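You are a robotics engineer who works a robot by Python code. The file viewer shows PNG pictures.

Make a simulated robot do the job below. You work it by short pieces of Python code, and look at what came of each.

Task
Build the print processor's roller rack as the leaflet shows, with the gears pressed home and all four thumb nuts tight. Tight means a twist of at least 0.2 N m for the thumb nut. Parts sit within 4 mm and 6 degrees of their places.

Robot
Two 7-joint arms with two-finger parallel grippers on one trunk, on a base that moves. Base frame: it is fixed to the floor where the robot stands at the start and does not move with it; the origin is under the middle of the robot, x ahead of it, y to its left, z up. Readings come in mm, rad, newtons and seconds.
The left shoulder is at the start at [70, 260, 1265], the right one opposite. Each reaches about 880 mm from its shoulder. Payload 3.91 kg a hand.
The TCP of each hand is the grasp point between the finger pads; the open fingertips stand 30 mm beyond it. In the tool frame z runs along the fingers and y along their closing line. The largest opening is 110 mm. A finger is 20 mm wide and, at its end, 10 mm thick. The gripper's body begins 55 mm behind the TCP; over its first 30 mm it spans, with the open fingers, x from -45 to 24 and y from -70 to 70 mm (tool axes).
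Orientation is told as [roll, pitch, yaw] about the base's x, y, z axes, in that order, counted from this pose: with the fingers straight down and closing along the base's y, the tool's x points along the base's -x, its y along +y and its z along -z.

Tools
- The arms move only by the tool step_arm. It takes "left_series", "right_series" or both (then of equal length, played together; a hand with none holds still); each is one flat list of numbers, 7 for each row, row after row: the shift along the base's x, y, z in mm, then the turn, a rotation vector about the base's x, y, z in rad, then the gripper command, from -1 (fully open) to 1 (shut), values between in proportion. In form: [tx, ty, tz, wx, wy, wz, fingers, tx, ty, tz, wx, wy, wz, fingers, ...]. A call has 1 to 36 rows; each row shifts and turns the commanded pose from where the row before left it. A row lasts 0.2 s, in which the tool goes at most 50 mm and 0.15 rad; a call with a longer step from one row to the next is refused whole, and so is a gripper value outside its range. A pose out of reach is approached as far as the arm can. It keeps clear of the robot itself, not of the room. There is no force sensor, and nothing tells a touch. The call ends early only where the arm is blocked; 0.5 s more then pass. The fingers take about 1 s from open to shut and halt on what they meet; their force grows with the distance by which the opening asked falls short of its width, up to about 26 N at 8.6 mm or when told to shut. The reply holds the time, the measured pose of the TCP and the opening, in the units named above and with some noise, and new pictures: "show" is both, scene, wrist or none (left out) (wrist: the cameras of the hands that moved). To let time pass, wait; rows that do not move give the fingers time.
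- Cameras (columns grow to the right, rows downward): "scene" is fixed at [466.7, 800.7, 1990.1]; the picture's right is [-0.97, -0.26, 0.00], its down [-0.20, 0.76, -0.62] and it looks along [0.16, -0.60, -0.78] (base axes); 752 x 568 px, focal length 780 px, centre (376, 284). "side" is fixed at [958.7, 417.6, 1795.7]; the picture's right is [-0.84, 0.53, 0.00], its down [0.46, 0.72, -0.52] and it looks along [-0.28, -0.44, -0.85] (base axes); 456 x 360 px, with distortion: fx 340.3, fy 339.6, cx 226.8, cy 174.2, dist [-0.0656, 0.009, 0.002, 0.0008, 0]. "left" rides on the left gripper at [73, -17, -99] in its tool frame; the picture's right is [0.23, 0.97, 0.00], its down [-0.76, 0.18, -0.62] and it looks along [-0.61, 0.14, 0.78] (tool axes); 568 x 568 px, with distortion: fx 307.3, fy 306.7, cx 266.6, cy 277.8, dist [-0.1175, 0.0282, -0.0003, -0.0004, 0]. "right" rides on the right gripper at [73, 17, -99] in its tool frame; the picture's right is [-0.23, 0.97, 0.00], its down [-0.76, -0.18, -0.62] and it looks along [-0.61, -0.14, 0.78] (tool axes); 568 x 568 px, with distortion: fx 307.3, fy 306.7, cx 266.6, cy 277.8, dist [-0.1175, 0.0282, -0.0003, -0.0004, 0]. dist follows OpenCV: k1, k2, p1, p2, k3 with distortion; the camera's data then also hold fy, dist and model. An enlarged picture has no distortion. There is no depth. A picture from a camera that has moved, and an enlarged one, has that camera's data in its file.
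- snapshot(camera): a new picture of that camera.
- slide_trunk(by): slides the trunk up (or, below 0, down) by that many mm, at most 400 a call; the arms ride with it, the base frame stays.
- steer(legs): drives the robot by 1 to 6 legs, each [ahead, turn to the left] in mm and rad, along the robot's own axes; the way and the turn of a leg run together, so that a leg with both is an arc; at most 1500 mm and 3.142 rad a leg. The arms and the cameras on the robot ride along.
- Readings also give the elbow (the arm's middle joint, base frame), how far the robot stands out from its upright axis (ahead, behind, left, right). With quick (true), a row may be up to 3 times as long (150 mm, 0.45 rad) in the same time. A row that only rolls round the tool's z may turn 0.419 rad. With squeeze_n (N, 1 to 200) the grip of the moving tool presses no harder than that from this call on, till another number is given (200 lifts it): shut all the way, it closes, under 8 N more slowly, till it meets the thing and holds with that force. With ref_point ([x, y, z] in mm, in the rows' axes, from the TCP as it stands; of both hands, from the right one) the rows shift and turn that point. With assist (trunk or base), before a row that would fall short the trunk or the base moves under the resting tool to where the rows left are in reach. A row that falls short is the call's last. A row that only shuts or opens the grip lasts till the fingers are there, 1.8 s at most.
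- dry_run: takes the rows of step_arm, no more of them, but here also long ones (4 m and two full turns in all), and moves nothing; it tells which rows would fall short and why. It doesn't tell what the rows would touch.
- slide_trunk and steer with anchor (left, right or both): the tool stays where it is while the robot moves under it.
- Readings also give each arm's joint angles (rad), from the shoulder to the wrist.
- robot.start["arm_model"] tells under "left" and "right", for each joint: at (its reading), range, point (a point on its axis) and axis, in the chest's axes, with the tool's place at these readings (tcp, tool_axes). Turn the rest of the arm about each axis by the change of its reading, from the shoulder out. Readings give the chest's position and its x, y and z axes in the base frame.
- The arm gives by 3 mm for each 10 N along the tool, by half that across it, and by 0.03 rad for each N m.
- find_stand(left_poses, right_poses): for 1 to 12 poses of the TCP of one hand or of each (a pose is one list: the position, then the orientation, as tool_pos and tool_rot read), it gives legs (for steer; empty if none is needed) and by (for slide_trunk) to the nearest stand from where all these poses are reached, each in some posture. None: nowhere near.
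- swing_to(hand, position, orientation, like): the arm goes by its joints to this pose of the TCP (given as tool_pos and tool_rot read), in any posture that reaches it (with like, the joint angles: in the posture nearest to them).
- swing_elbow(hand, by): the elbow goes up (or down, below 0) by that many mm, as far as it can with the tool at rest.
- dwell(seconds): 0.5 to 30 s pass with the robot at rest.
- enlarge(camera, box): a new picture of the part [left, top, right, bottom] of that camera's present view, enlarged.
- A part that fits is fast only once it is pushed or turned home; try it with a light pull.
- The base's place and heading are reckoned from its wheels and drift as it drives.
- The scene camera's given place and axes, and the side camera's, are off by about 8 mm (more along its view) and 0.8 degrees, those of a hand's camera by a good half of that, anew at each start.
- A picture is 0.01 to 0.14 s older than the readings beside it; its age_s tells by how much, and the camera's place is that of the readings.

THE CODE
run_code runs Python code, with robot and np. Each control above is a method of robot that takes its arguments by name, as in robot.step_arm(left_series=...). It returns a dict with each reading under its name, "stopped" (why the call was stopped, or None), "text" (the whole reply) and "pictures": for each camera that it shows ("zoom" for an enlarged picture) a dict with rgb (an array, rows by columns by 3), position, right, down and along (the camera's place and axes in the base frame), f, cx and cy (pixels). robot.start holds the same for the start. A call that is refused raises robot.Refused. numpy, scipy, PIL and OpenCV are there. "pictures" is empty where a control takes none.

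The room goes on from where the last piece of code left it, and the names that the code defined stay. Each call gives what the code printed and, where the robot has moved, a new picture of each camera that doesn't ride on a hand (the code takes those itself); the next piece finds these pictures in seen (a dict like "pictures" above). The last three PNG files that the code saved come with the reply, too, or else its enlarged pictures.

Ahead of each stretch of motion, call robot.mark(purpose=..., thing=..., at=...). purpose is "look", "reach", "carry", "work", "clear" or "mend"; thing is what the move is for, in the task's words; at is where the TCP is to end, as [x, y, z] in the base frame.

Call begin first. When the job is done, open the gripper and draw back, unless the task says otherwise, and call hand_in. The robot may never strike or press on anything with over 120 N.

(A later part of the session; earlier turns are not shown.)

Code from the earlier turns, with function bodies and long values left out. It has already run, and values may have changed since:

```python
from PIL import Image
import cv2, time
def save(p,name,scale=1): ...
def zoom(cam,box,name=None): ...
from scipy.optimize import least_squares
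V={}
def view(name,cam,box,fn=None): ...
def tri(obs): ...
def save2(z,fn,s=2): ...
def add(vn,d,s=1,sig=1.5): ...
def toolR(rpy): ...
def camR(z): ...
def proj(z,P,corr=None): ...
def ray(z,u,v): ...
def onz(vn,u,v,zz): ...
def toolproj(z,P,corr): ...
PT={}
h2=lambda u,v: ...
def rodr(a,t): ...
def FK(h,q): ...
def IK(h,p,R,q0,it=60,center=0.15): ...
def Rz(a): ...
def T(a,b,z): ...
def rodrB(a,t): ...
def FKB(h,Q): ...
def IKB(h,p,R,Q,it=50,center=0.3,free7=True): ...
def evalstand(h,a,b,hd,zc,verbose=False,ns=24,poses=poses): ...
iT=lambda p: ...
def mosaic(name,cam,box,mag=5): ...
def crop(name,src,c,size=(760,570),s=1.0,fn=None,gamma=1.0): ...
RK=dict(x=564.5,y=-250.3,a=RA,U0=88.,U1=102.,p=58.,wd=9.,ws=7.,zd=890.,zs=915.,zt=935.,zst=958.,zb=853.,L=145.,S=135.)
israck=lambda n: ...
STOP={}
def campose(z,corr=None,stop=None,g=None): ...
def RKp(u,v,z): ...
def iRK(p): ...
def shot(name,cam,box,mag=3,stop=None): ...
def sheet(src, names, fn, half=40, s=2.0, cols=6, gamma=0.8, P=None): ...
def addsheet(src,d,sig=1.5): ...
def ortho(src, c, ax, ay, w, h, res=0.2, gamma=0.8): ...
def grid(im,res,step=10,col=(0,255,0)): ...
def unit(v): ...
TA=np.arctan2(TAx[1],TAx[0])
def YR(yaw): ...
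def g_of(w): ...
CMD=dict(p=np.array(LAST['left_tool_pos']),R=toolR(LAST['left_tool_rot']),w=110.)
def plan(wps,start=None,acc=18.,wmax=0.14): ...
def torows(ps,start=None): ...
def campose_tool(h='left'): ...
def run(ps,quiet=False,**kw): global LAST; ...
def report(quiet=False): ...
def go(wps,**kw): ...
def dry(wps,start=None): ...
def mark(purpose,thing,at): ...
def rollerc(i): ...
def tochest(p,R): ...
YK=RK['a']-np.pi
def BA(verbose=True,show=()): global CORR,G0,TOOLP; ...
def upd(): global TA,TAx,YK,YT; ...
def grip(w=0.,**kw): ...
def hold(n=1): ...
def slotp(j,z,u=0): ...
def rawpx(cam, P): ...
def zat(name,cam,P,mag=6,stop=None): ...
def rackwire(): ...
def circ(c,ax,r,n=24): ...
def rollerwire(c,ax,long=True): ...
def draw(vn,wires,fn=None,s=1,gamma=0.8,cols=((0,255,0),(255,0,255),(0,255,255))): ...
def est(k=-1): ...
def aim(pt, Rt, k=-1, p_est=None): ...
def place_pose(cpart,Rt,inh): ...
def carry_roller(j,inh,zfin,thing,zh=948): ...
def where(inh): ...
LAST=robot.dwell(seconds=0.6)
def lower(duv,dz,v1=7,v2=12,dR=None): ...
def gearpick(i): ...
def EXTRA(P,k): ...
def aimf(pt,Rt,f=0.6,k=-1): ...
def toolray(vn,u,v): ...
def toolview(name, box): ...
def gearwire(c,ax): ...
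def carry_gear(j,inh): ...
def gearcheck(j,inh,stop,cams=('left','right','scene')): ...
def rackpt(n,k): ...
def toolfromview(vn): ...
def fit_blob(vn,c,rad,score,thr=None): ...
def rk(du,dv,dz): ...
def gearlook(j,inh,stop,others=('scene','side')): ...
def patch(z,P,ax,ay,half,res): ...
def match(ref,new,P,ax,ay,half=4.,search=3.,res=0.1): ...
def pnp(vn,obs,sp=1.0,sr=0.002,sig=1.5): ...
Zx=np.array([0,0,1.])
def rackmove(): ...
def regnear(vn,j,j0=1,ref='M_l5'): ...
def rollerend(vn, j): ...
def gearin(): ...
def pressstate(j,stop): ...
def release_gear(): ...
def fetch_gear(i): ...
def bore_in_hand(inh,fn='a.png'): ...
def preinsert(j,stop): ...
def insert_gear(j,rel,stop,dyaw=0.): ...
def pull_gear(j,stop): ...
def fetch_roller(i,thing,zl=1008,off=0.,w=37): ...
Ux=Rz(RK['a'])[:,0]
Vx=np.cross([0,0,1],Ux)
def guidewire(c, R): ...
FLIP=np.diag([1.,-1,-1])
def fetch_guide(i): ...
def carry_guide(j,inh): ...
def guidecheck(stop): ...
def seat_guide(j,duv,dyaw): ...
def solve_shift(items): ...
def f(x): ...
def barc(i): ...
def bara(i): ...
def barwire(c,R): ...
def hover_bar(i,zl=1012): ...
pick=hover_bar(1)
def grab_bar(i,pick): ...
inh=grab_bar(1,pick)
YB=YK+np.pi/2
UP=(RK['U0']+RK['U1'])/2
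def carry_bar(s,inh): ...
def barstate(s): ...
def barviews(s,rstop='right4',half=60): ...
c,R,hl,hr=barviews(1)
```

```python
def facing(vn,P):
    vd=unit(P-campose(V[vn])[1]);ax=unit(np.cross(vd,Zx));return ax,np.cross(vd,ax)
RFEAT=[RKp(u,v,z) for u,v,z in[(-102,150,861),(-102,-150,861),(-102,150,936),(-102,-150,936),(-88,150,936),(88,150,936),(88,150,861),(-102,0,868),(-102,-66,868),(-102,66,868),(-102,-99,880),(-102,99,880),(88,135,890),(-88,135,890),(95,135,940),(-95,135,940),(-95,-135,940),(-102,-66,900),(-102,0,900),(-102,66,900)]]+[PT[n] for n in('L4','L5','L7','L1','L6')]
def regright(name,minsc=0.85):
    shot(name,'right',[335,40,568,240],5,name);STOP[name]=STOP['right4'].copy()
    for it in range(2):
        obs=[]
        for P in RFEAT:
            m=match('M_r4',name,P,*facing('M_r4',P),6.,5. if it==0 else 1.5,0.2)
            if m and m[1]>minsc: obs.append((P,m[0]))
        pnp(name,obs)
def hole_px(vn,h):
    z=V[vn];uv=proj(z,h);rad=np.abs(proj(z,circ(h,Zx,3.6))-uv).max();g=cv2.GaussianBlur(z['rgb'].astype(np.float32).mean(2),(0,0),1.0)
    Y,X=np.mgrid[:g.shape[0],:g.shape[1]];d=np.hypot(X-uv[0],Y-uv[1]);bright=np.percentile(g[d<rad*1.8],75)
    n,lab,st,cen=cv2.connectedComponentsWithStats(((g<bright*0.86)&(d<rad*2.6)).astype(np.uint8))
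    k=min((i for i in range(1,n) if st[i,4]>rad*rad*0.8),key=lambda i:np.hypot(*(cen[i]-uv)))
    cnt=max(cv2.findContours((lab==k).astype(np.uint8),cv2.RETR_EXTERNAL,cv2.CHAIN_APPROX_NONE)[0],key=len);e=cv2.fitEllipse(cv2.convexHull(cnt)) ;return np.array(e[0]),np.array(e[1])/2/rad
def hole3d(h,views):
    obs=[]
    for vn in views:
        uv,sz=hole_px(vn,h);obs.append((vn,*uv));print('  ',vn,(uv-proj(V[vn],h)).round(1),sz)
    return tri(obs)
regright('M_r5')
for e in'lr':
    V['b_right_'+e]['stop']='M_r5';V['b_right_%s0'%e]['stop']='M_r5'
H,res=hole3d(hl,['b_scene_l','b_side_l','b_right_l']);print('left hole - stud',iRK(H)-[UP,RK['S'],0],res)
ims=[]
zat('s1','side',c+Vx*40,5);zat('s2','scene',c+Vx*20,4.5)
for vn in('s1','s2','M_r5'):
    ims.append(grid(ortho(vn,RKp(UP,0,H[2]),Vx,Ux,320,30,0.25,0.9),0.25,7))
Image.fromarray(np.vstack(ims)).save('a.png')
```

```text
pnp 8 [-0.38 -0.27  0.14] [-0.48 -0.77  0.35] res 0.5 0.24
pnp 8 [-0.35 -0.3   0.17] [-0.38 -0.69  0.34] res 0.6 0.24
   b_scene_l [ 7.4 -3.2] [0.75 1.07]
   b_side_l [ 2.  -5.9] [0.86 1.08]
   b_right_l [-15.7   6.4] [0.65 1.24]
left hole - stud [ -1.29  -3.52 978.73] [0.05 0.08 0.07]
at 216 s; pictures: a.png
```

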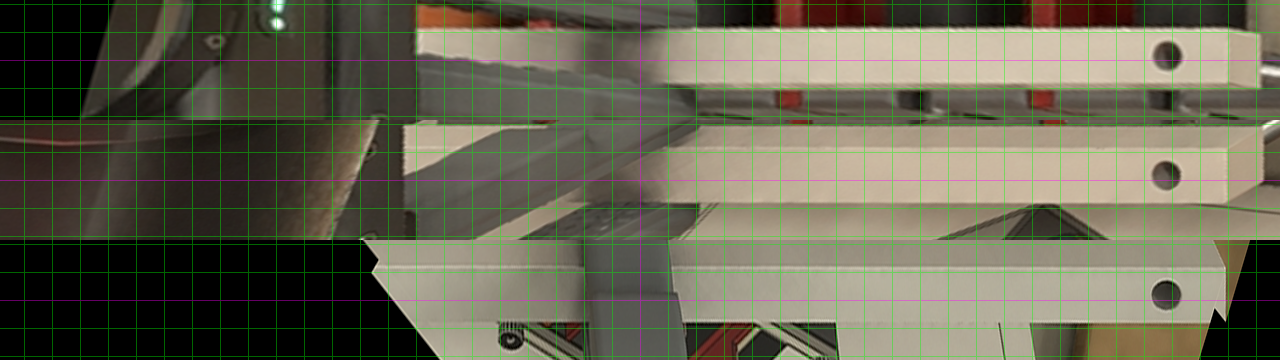

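```python
def edge_line(vn,s,zz,v0,v1,u0,sign):
    res=0.1;im=ortho(vn,RKp(s*UP,(v0+v1)/2,zz),Vx,Ux,v1-v0,30,res,1.0).astype(np.float32).mean(2);im=cv2.GaussianBlur(im,(0,0),sigmaX=15,sigmaY=1.5)
    g=sign*np.gradient(im,axis=0);y0=int(im.shape[0]/2+u0/res);seg=g[y0-18:y0+18];ys=seg.argmax(0)+y0-18;st=seg.max(0);vs=v0+np.arange(im.shape[1])*res;us=(ys-im.shape[0]/2)*res
    ok=st>0.4*np.median(st);x=least_squares(lambda x:x[0]+x[1]*vs[ok]-us[ok],[u0,0],loss='cauchy',f_scale=0.1).x
    return x
def baryaw(s,H,items):
    du=iRK(H)[0]-s*UP
    for vn,v0,v1,side in items:
        x=edge_line(vn,s,H[2],v0,v1,du+7*side,-side);print('  edge',vn,side,'u at left hole',round(x[0]+x[1]*135-7*side,2),'at right hole',round(x[0]-x[1]*135-7*side,2),'slope',round(x[1]*1000,1))
baryaw(1,H,[('s1',-50,140,-1),('s1',15,140,1),('M_r5',-40,140,1),('s2',15,140,1)])
go([dict(p=CMD['p']+rk(1.1,2.9,-2.5),v=3)])
def barmeasure(s,name,cams=('scene','side','right')):
    c,R,hl,hr=barstate(s);vs=[]
    if 'right' in cams: regright(name)
    c,R,hl,hr=barviews(s,name)
    H,res=hole3d(hl,['b_%s_l'%k for k in cams]);print('left hole - stud',iRK(H)-[s*UP,RK['S'],0],res);return H,c,R,hl,hr
H,c,R,hl,hr=barmeasure(1,'M_r6')
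zat('s1','side',c+Vx*40,5);zat('s2','scene',c+Vx*20,4.5)
baryaw(1,H,[('s1',-50,140,-1),('s1',15,140,1),('M_r6',-40,140,1),('s2',15,140,1)])
```

```text
edge s1 -1 u at left hole -1.1 at right hole -0.93 slope -0.6
  edge s1 1 u at left hole -1.28 at right hole -1.18 slope -0.4
  edge M_r5 1 u at left hole -1.35 at right hole -1.76 slope 1.5
  edge s2 1 u at left hole -1.27 at right hole -1.78 slope 1.9
t 216.7 cmd [ 657.37 -268.51  997.14] read-cmd [-2.77 -1.99  1.16] [-1.   0.3 -1.2] cam-cmd [-2.13 -2.33 -0.06] [-1.1 -0.6  0.5] open 13.2 
  q [1.484, 0.312, -1.915, 1.211, -1.192, 0.049, 1.6] elbow [681.3, -52.2, 1349.1] chest [145.7, 99.9, 1390.2]
left hole - stud [ -0.63   0.13 976.13] right [ -0.71   0.14 976.38]
pnp 8 [-0.35 -0.33  0.17] [-0.53 -0.72  0.43] res 0.6 0.23
pnp 8 [-0.34 -0.33  0.18] [-0.44 -0.66  0.35] res 0.6 0.23
left hole - stud [ -0.63   0.13 976.13] right [ -0.71   0.14 976.38]
   b_scene_l [-0.1 -5.5] [0.76 1.07]
   b_side_l [-5.7 -2.9] [0.87 1.07]
   b_right_l [-7.  11.4] [0.65 1.24]
left hole - stud [ -0.03  -0.68 976.15] [0.11 0.1  0.04]
  edge s1 -1 u at left hole 0.13 at right hole 0.25 slope -0.4
  edge s1 1 u at left hole -0.08 at right hole 0.13 slope -0.8
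  edge M_r6 1 u at left hole -0.08 at right hole -0.41 slope 1.2
  edge s2 1 u at left hole -0.06 at right hole -0.43 slope 1.4
at 217 s; pictures: scene, side, a.png
```

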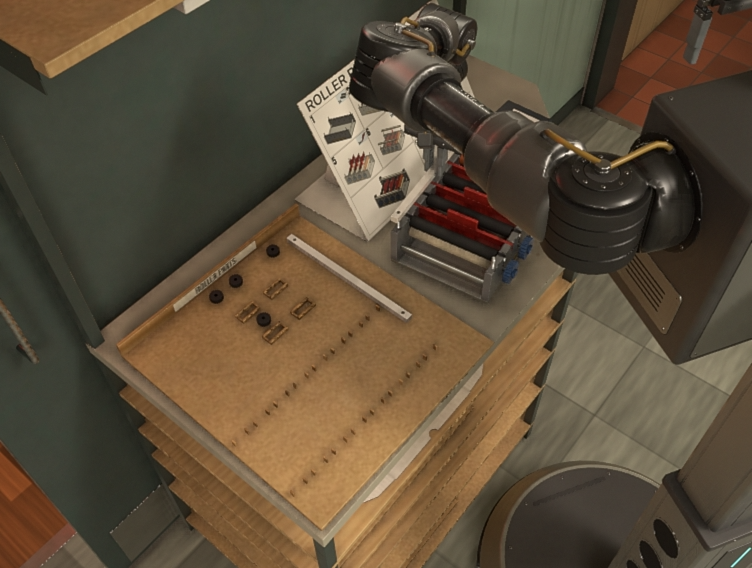

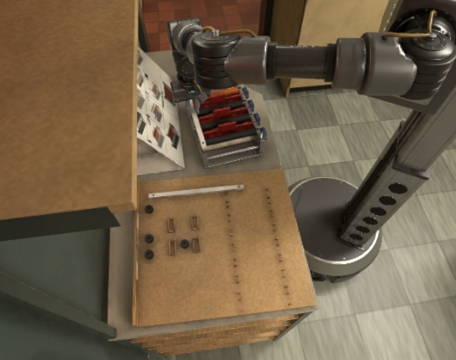

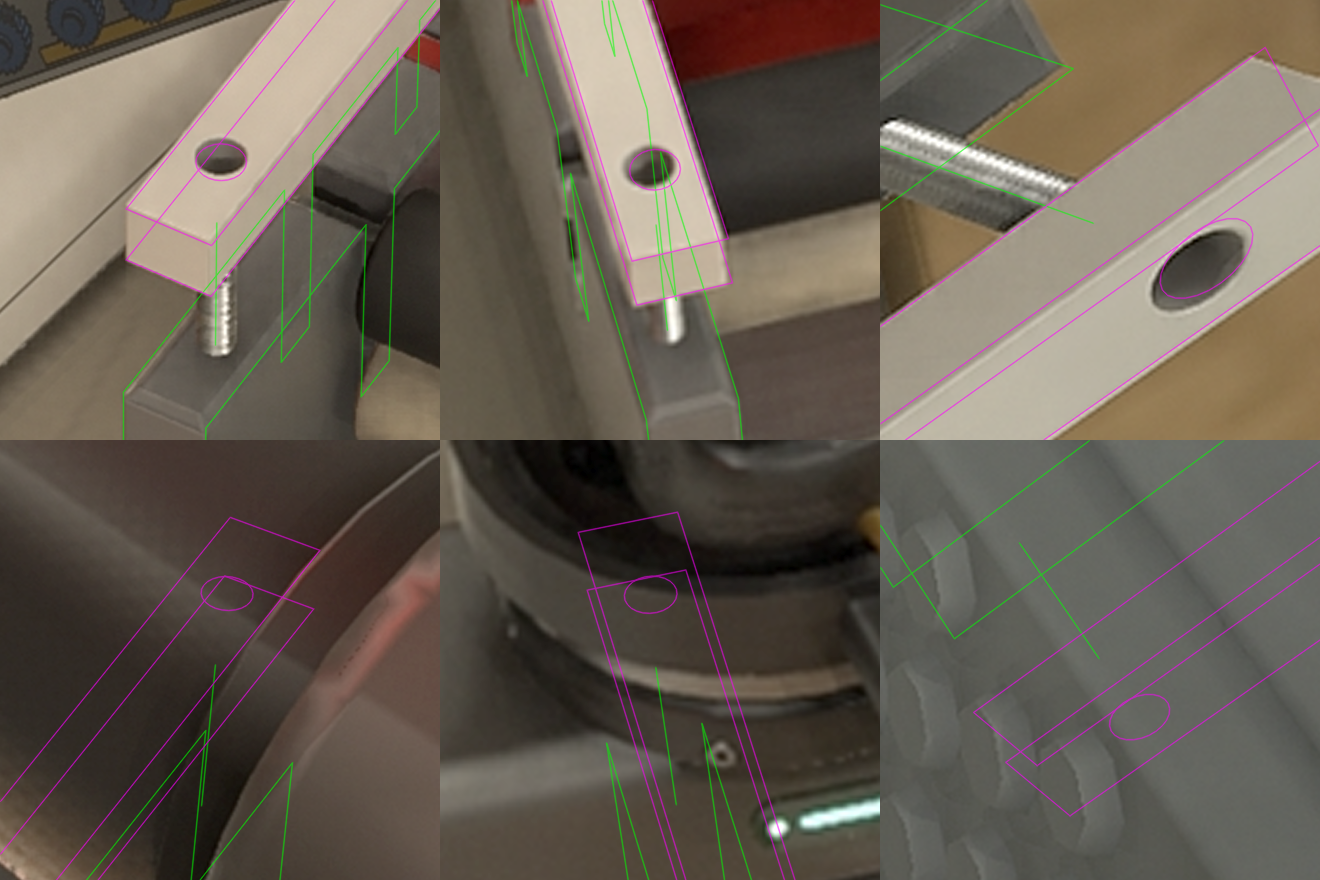

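```python
p0=CMD['p'].copy()
go([dict(p=p0+rk(0,0.65,-1.2),v=2),dict(p=p0+rk(0,0.65,-8),v=3)])
c,R,hl,hr=barviews(1,'M_r6')
toolview('h',[130,0,430,330]);draw('h',[barwire(inh,FLIP)],'b.png',1.3,0.8);
```

```text
t 217.7 cmd [ 657.55 -267.88  989.14] read-cmd [-1.95 -2.72 -0.04] [-1.   0.3 -1.2] cam-cmd [-2.78 -3.31  1.21] [-0.6  0.8 -0. ] open 13.2 
  q [1.47, 0.307, -1.92, 1.196, -1.18, 0.045, 1.59] elbow [683.6, -55.5, 1342.5] chest [145.6, 100.0, 1390.2]
left hole - stud [ -0.29  -0.01 968.17] right [ -0.45  -0.   968.41]
at 218 s; pictures: scene, side, a.png, b.png
```

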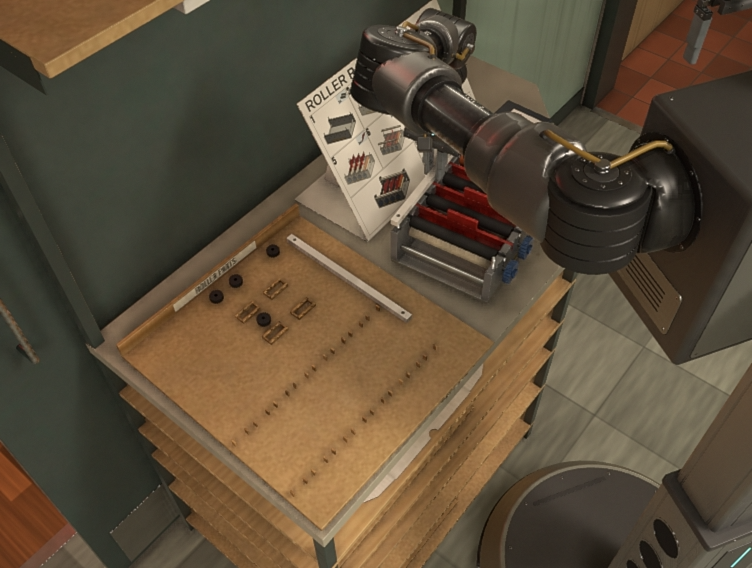

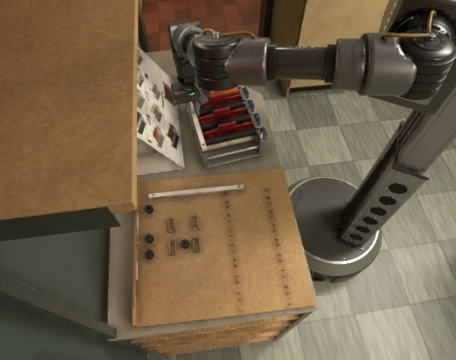

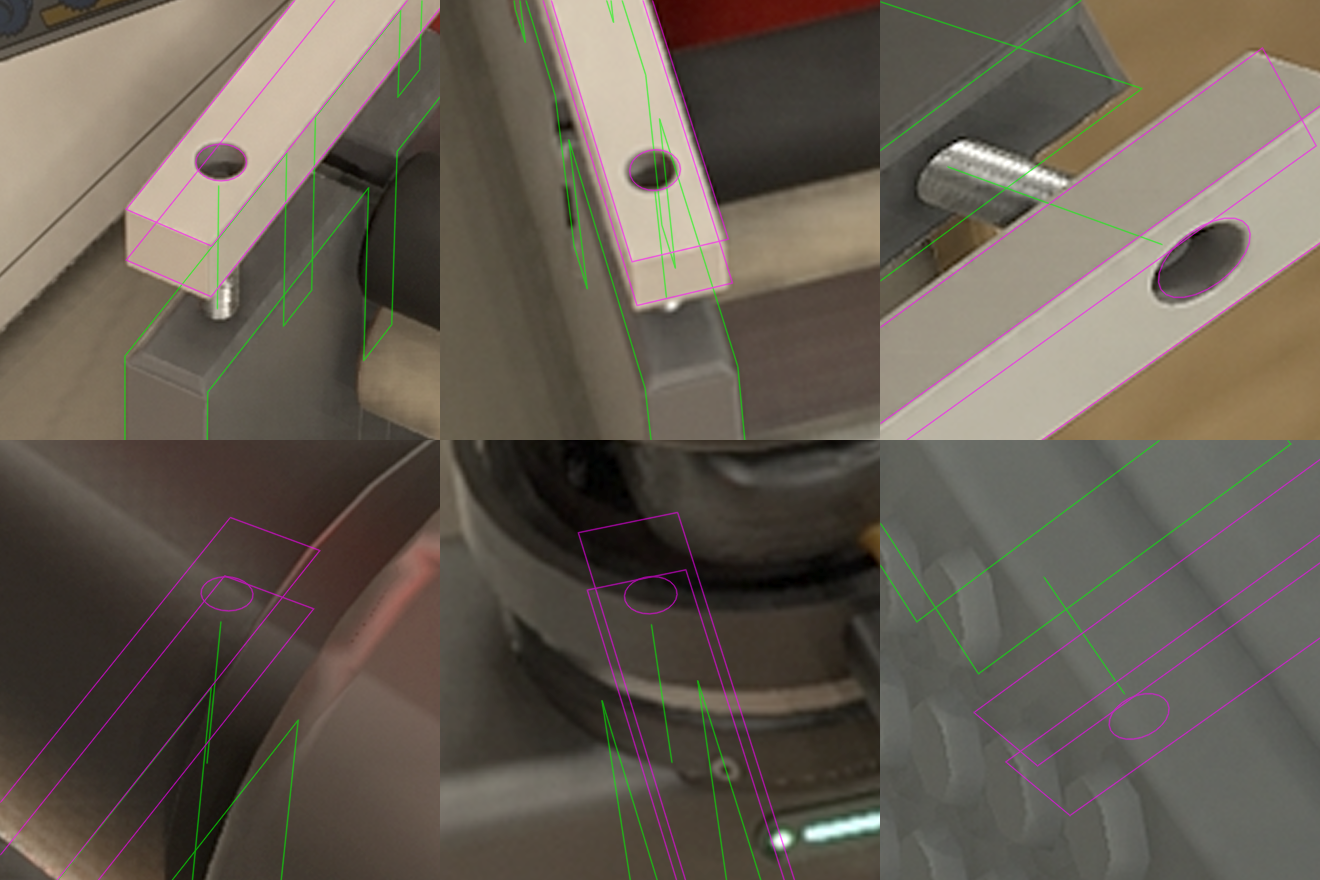

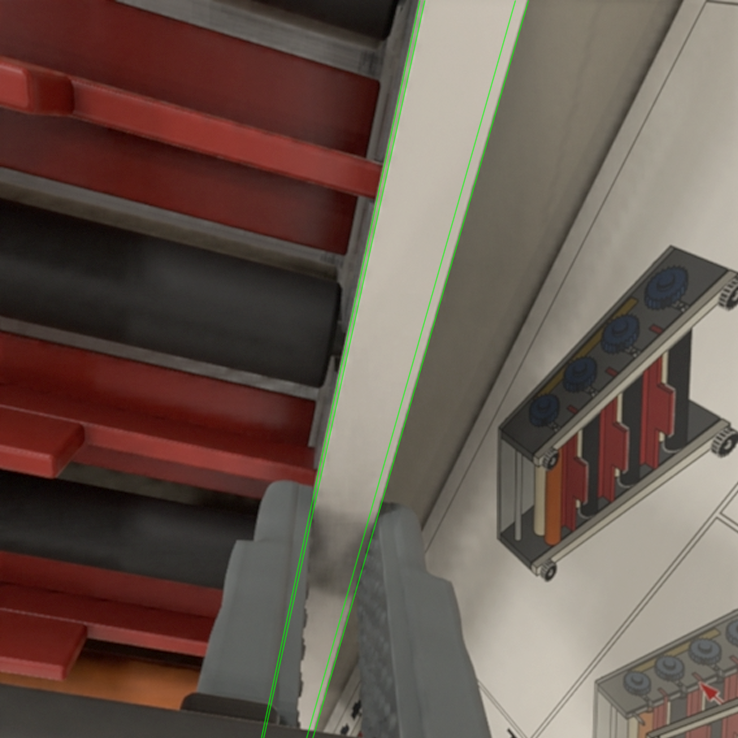

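```python
p0=CMD['p'].copy()
go([dict(p=p0-[0,0,17],v=7),dict(p=p0-[0,0,20.7],v=3)])
c,R,hl,hr=barstate(1)
if abs(c[2]-947.7)<1.8:
    mark('clear','bar',CMD['p']);grip(26,quiet=True)
    pick=hover_bar(2)
    ims=[]
    for nm,h in(('l',RKp(UP,RK['S'],947.7)),('r',RKp(UP,-RK['S'],947.7))):
        row=[]
        for cam in('scene','side'):
            vn='t';zat('t0',cam,h,6);dist=np.linalg.norm(h-campose(V['t0'])[1]);crop(vn,'t0',h,(440,440),7.*dist/V['t0']['f']);row.append(draw(vn,[barwire(RKp(UP,0,947.7),Rz(RK['a']+np.pi/2))],None,1,0.8))
        ims.append(np.hstack(row))
    Image.fromarray(np.vstack(ims)).save('a.png')
    z=view('m3','left',[130,0,430,330]);z['stop']='m5';draw('m3',[barwire(barc(2),Rz(bara(2)))],'b.png',1.3,0.8)
```

```text
t 218.7 cmd [ 657.55 -267.88  968.44] read-cmd [-1.55 -2.02  2.56] [-1.5 -1.7 -1.2] cam-cmd [-2.14 -2.33  2.74] [ 0.2 -0.4  0.3] open 13.2 
  q [1.435, 0.295, -1.929, 1.154, -1.154, 0.035, 1.567] elbow [676.8, -55.6, 1329.1] chest [144.1, 100.7, 1392.3]
left hole - stud [ -0.     0.95 949.61] right [ -0.12   0.96 949.7 ]
at 219 s; pictures: scene, side
```

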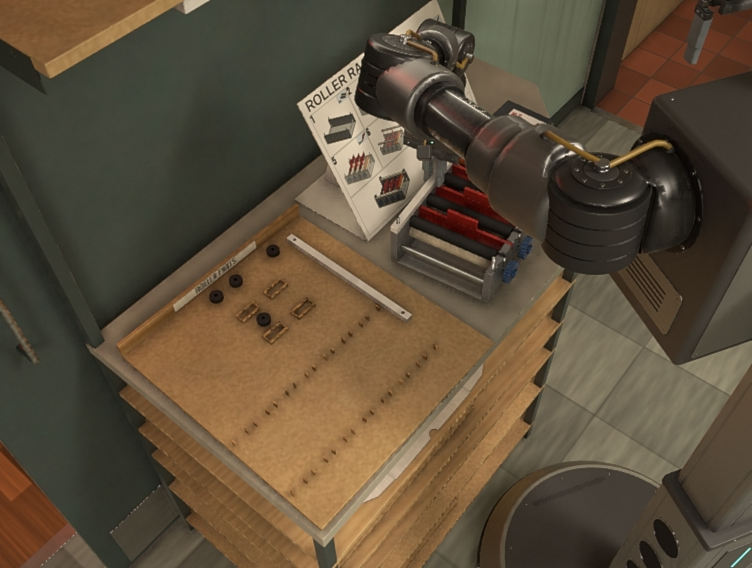

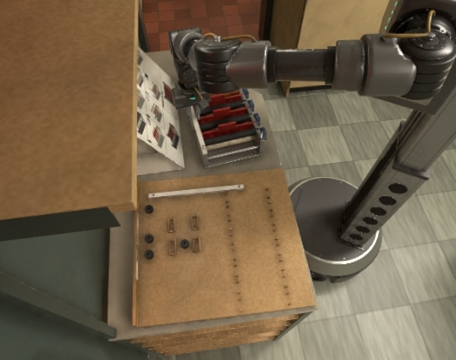

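```python
regright('M_r7');c,R,hl,hr=barviews(1,'M_r7')
zat('s2','scene',c+Vx*70,6);save(V['s2'],'b.png',1.5)
crop('t','M_r7',c+Vx*50,(900,700),1.5,'c.png',0.8);
```

```text
pnp 7 [-0.09 -0.34 -0.02] [-0.54  0.18 -0.52] res 0.3 0.12
pnp 7 [-0.15 -0.34 -0.02] [-0.48  0.05 -0.62] res 0.4 0.16
left hole - stud [ -0.     0.95 949.61] right [ -0.12   0.96 949.7 ]
at 219 s; pictures: a.png, b.png, c.png
```

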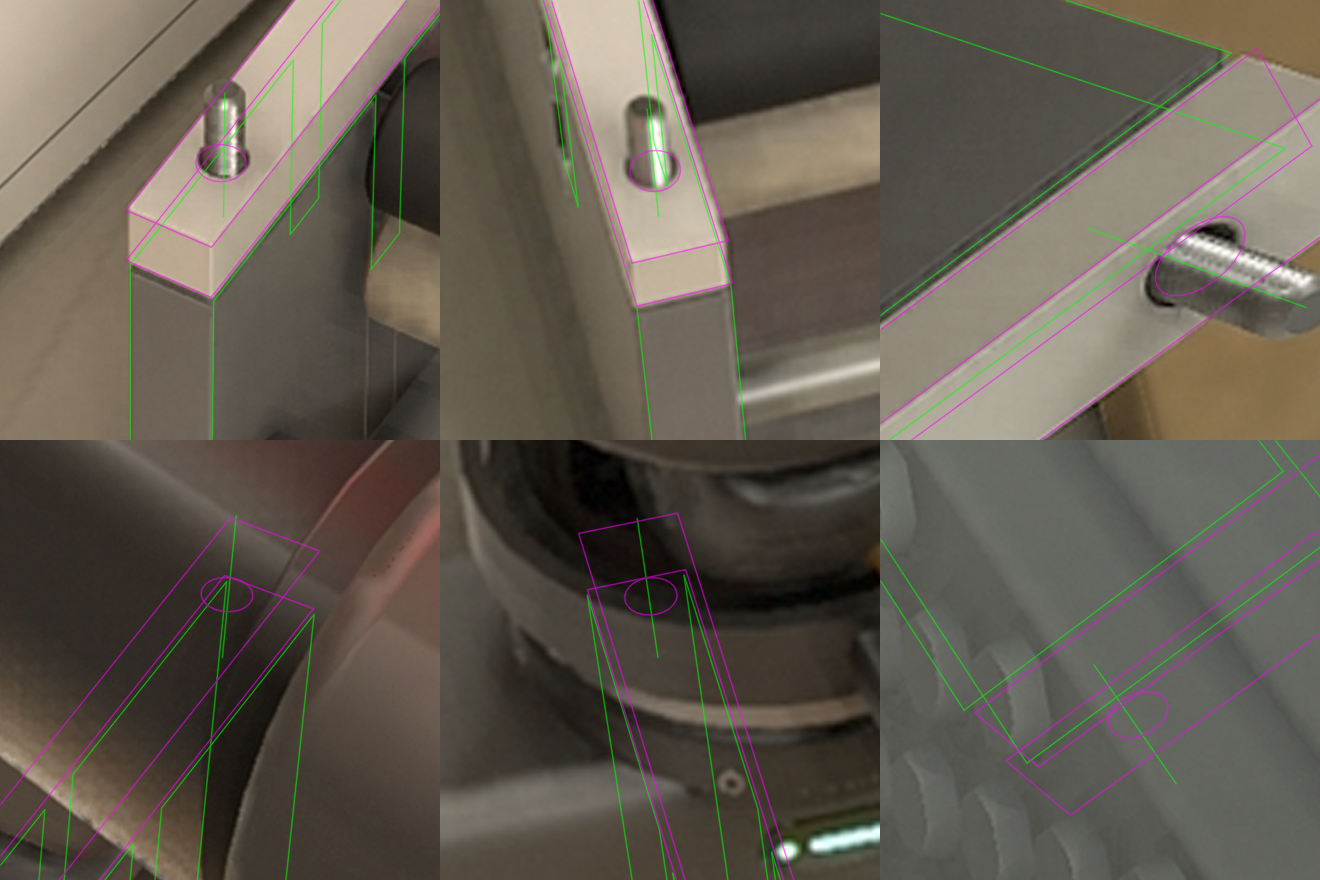

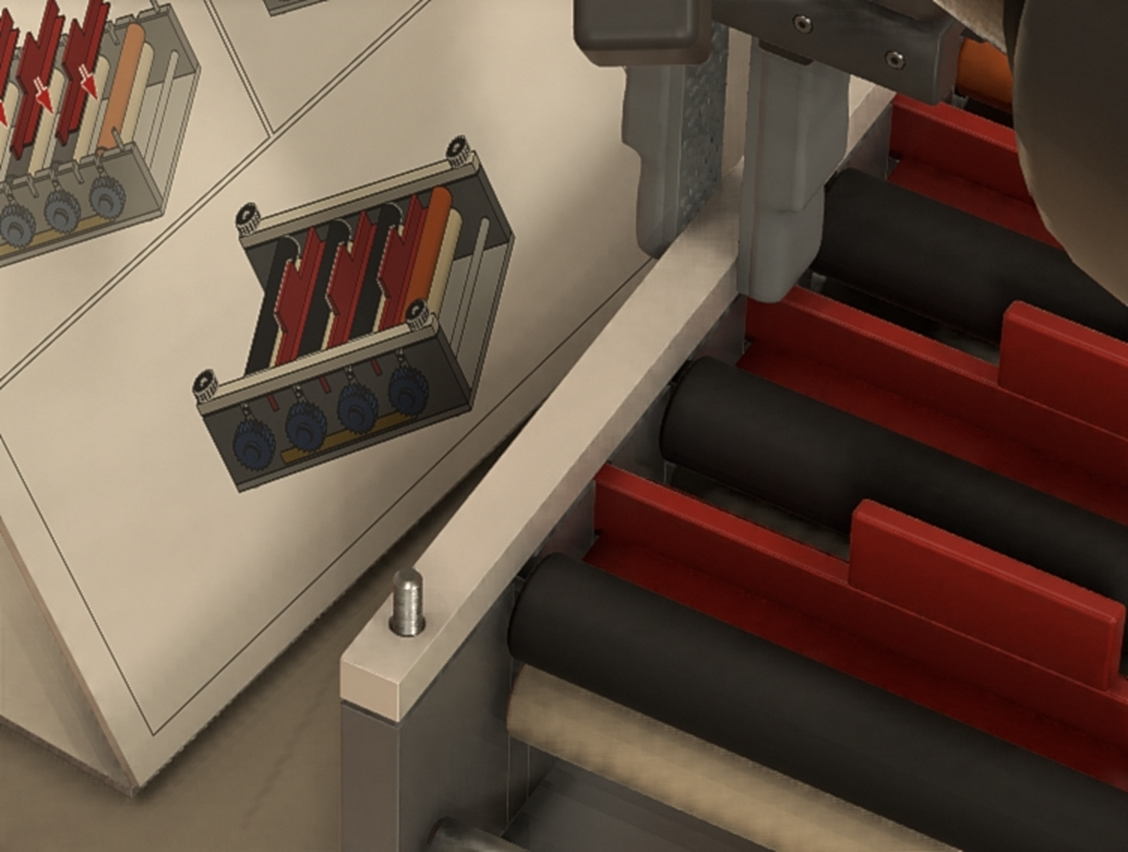

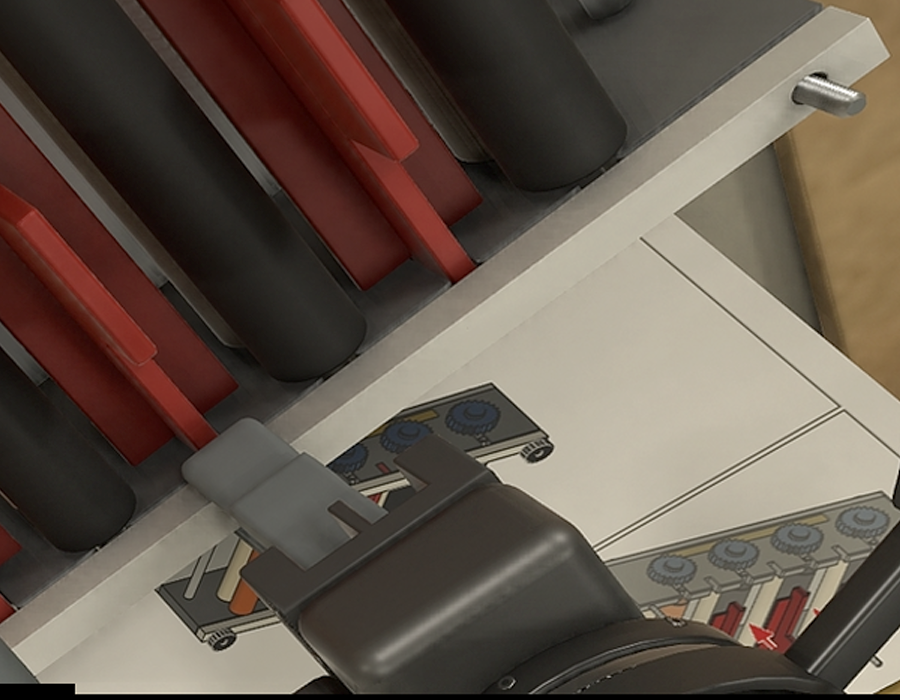

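```python
mark('clear','bar',CMD['p']);grip(26,quiet=True)
pick=hover_bar(2)
def barends(s,zz=948.3,cams=('scene','side','right'),stop='right4'):
    ims=[]
    for nm,h in(('l',RKp(s*UP,RK['S'],zz)),('r',RKp(s*UP,-RK['S'],zz))):
        row=[]
        for cam in cams:
            vn='e_%s_%s'%(cam,nm);zat('t0',cam,h,6,stop);dist=np.linalg.norm(h-campose(V['t0'])[1]);crop(vn,'t0',h,(440,440),7.*dist/V['t0']['f']);row.append(draw(vn,[barwire(RKp(s*UP,0,zz),Rz(RK['a']+np.pi/2))],None,1,0.8))
        ims.append(np.hstack(row))
    Image.fromarray(np.vstack(ims)).save('a.png')
barends(1)
z=view('m3','left',[130,0,430,330]);z['stop']='m5';draw('m3',[barwire(barc(2),Rz(bara(2)))],'b.png',1.3,0.8);
```

```text
t 224.3 cmd [769.26 -61.7  910.8 ] read-cmd [-2.66 -2.5   1.3 ] [-1.3 -2.7  0.5] cam-cmd [-2.   -1.86  1.33] [-0.6 -2.2  3. ] open 26.0 
  q [1.403, 0.799, -2.126, 1.485, -0.888, -0.065, -0.365] elbow [762.8, 118.3, 1325.5] chest [145.3, 100.7, 1390.3]
bar in tool frame [ 1.07 -2.95 42.66]
at 224 s; pictures: scene, side, a.png, b.png
```

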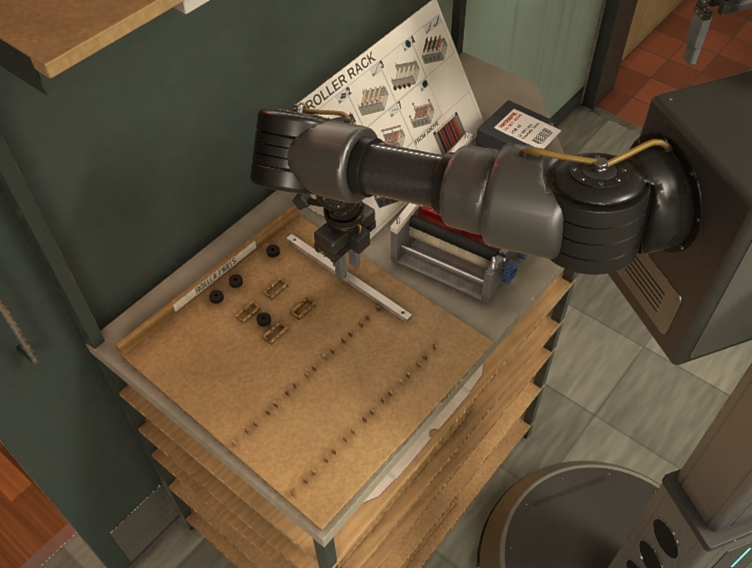

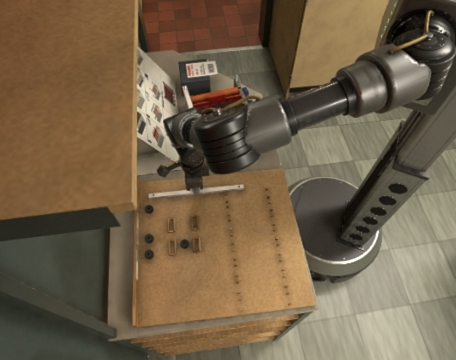

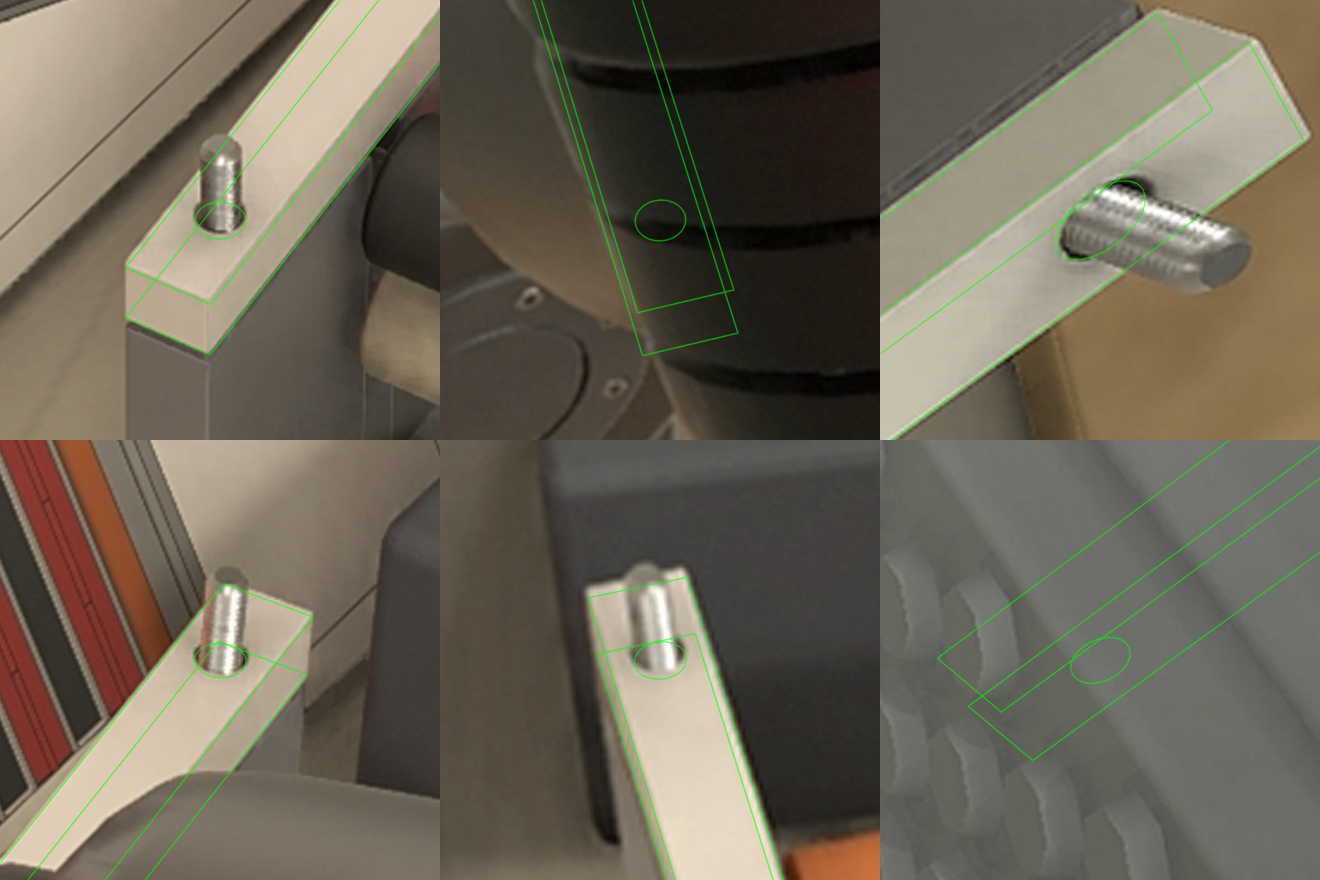

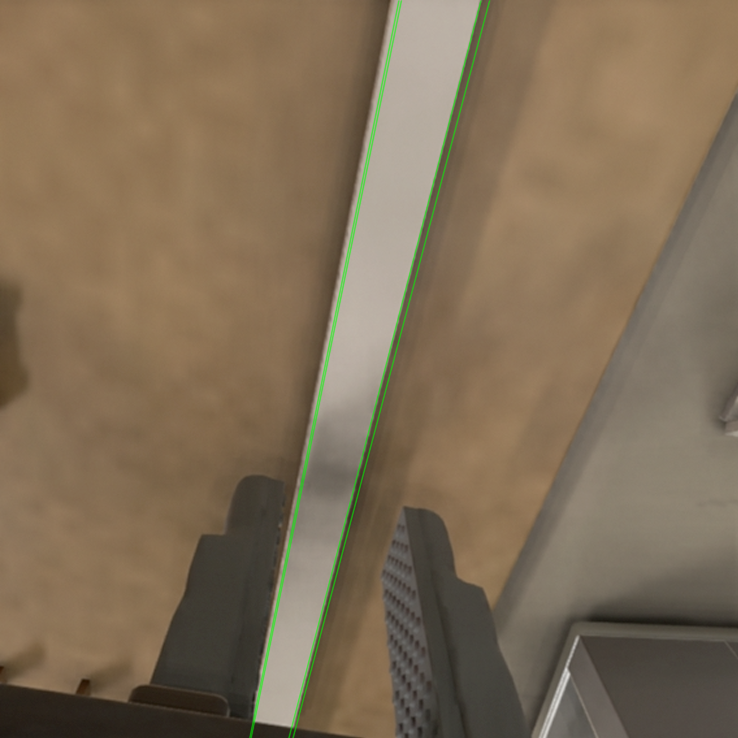

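```python
def grab_bar(i,pick,f=0.9):
    pt,Rc=aimf(pick,YR(bara(i)-np.pi),f);mark('reach','bar',pt)
    go([dict(p=pt+[0,0,13],R=Rc,v=5),dict(p=pt,v=6)]);grip(0);assert 11<LAST['left_opening']<16
    pg=(est(-1)[0]+est(-2)[0])/2;Rg=est(-1)[1];inh=Rg.T@(barc(i)-pg);print('in hand',inh);inh[1]=0
    return inh
inh=grab_bar(2,pick+Rz(TA)@[0,0.8,0])
carry_bar(-1,inh)
regright('M_r8');c,R,hl,hr=barviews(-1,'M_r8')
```

```text
t 225.5 cmd [771.69 -59.02 889.62] read-cmd [-1.99 -2.88 -0.42] [-1.2 -5.4  2.1] cam-cmd [-0.84 -3.73  1.01] [-1.7 -5.8  1.2] open 26.0 
  q [1.354, 0.778, -2.128, 1.419, -0.848, -0.056, -0.396] elbow [758.9, 114.5, 1311.0] chest [145.3, 100.7, 1390.3]
t 226.3 cmd [771.69 -59.02 889.62] read-cmd [-1.89 -2.88 -0.42] [-1.3 -3.1  0.1] cam-cmd [-0.75 -3.75  0.91] [-2.2 -5.7  0.9] open 13.1 
  q [1.353, 0.778, -2.128, 1.419, -0.848, -0.056, -0.396] elbow [758.9, 114.5, 1311.0] chest [145.3, 100.8, 1390.3]
in hand [-1.28 -0.11 20.42]
t 231.4 cmd [ 473.08 -217.93  998.63] read-cmd [-2.78 -3.87  2.27] [ 4.7  1.8 -2.2] cam-cmd [-2.31 -2.1   1.72] [ 6.   0.4 -1.8] open 13.1 
  q [1.485, 0.175, -1.916, 1.763, -1.232, -0.148, 2.253] elbow [644.0, -89.4, 1348.3] chest [145.0, 100.6, 1390.3]
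pnp 4 [ 0.   -0.62  0.43] [-1.24 -0.42 -0.48] res 0.3 0.16
pnp 4 [ 0.02 -0.64  0.45] [-1.26 -0.46 -0.35] res 0.3 0.17
left hole - stud [ -1.43  -3.46 980.85] right [ -1.98  -3.45 979.54]
at 231 s; pictures: scene, side, a.png
```

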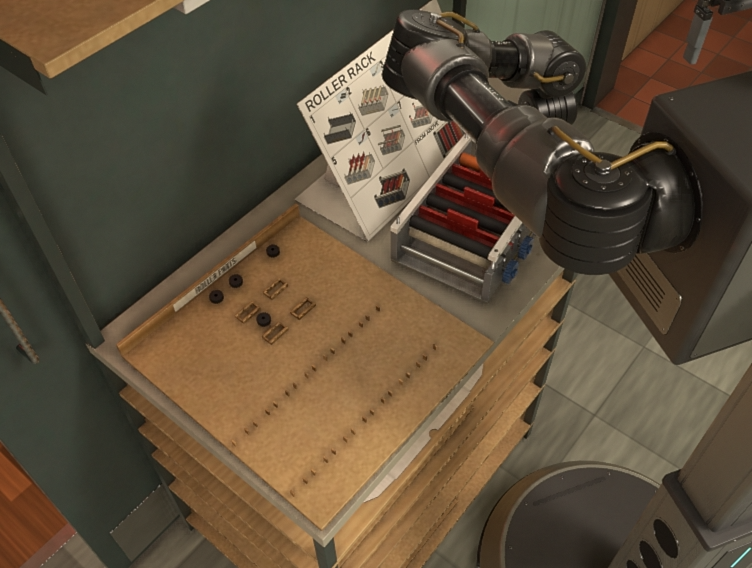

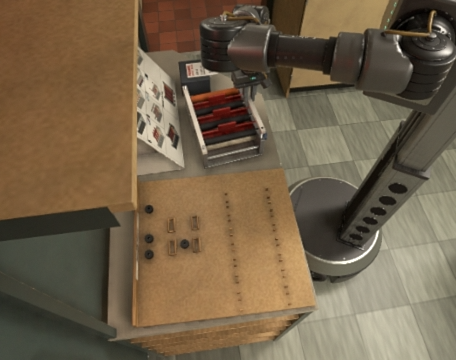

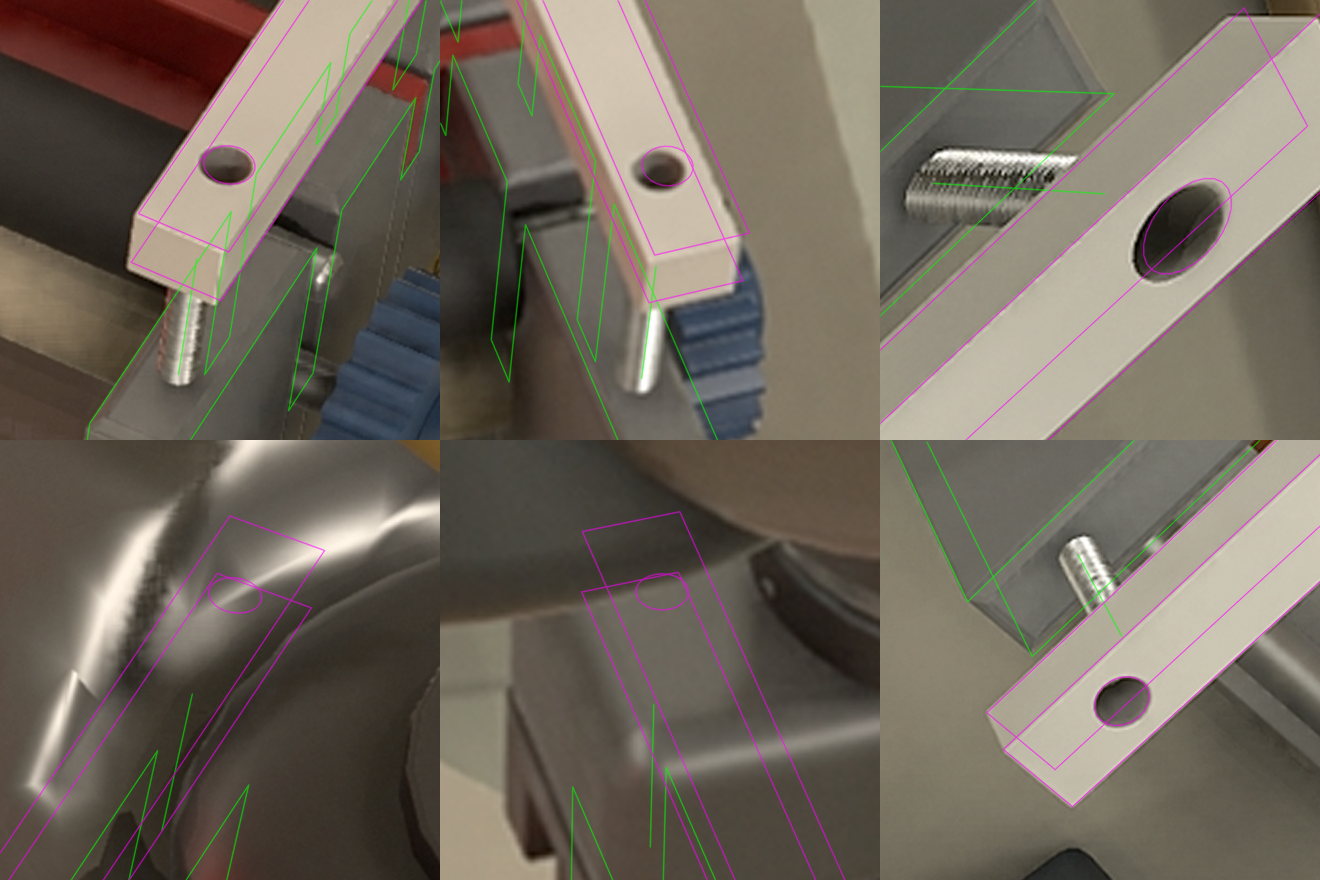

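```python
def bothholes(s,hl,hr):
    H,res=hole3d(hl,['b_scene_l','b_side_l','b_right_l']);print('left hole - stud',iRK(H)-[s*UP,RK['S'],0],res)
    uv,sz=hole_px('b_right_r',hr)
    for dz in(-1.3,-0.6,0,0.6):
        q=onz('b_right_r',*uv,H[2]+dz);print(dz,'right hole - stud',iRK(q)-[s*UP,-RK['S'],0],'span',np.linalg.norm(q-H).round(2))
    return H
H=bothholes(-1,hl,hr)
zat('s1','side',c+Vx*60,5);zat('s2','scene',c+Vx*70,5)
baryaw(-1,H,[('s1',40,140,-1),('s2',50,140,1)])
```

```text
b_scene_l [-3.8  0.6] [0.78 1.09]
   b_side_l [-8.6  5.4] [0.85 1.09]
   b_right_l [-7.8  5.9] [0.74 1.25]
left hole - stud [ -0.65  -3.8  979.7 ] [0.21 0.27 0.27]
-1.3 right hole - stud [ -1.15  -3.67 978.4 ] span 270.08
-0.6 right hole - stud [ -1.56  -3.54 979.1 ] span 269.95
0 right hole - stud [ -1.91  -3.42 979.7 ] span 269.84
0.6 right hole - stud [ -2.26  -3.31 980.3 ] span 269.73
  edge s1 -1 u at left hole -0.18 at right hole -0.72 slope 2.0
  edge s2 1 u at left hole -0.58 at right hole -1.62 slope 3.9
at 231 s; pictures: 988_zoom.png, 990_zoom.png
```

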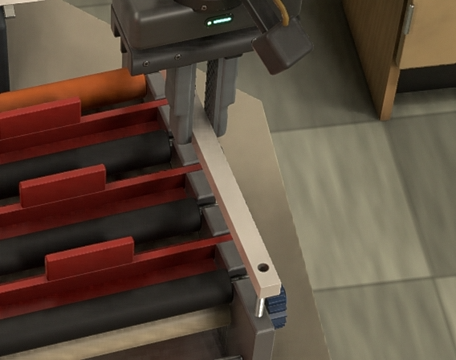

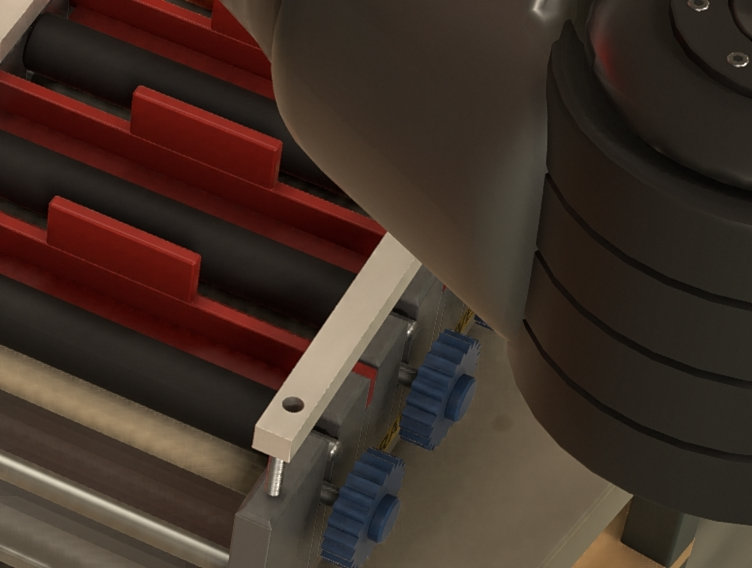

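```python
go([dict(p=CMD['p']+rk(1.0,3.6,-3),R=Rz(0.0025)@CMD['R'],v=3)])
regright('M_r9',0.8);c,R,hl,hr=barviews(-1,'M_r9');H=bothholes(-1,hl,hr)
```

```text
t 232.2 cmd [ 475.01 -214.73  995.63] read-cmd [-2.01 -2.17  1.57] [ 4.7  1.8 -0.7] cam-cmd [-1.02 -2.94  2.95] [ 5.6 -0.1 -3.3] open 13.1 
  q [1.48, 0.185, -1.92, 1.77, -1.23, -0.157, 2.25] elbow [646.2, -83.0, 1344.5] chest [145.3, 100.7, 1390.3]
pnp 4 [ 0.04 -0.6   0.44] [-1.37 -0.49 -0.31] res 0.4 0.17
pnp 4 [ 0.03 -0.63  0.46] [-1.27 -0.5  -0.34] res 0.4 0.17
left hole - stud [  0.11   0.82 978.1 ] right [  0.25   0.83 976.83]
   b_scene_l [-7.7  2.1] [0.79 1.09]
   b_side_l [-10.6   9.5] [0.84 1.09]
   b_right_l [-4.2  6.1] [0.73 1.25]
left hole - stud [  1.33   0.84 976.66] [0.25 0.27 0.24]
-1.3 right hole - stud [  0.81   0.96 975.36] span 270.09
-0.6 right hole - stud [  0.4    1.08 976.06] span 269.96
0 right hole - stud [  0.05   1.19 976.66] span 269.86
0.6 right hole - stud [ -0.3    1.3  977.26] span 269.75
at 232 s; pictures: scene, side, a.png
```

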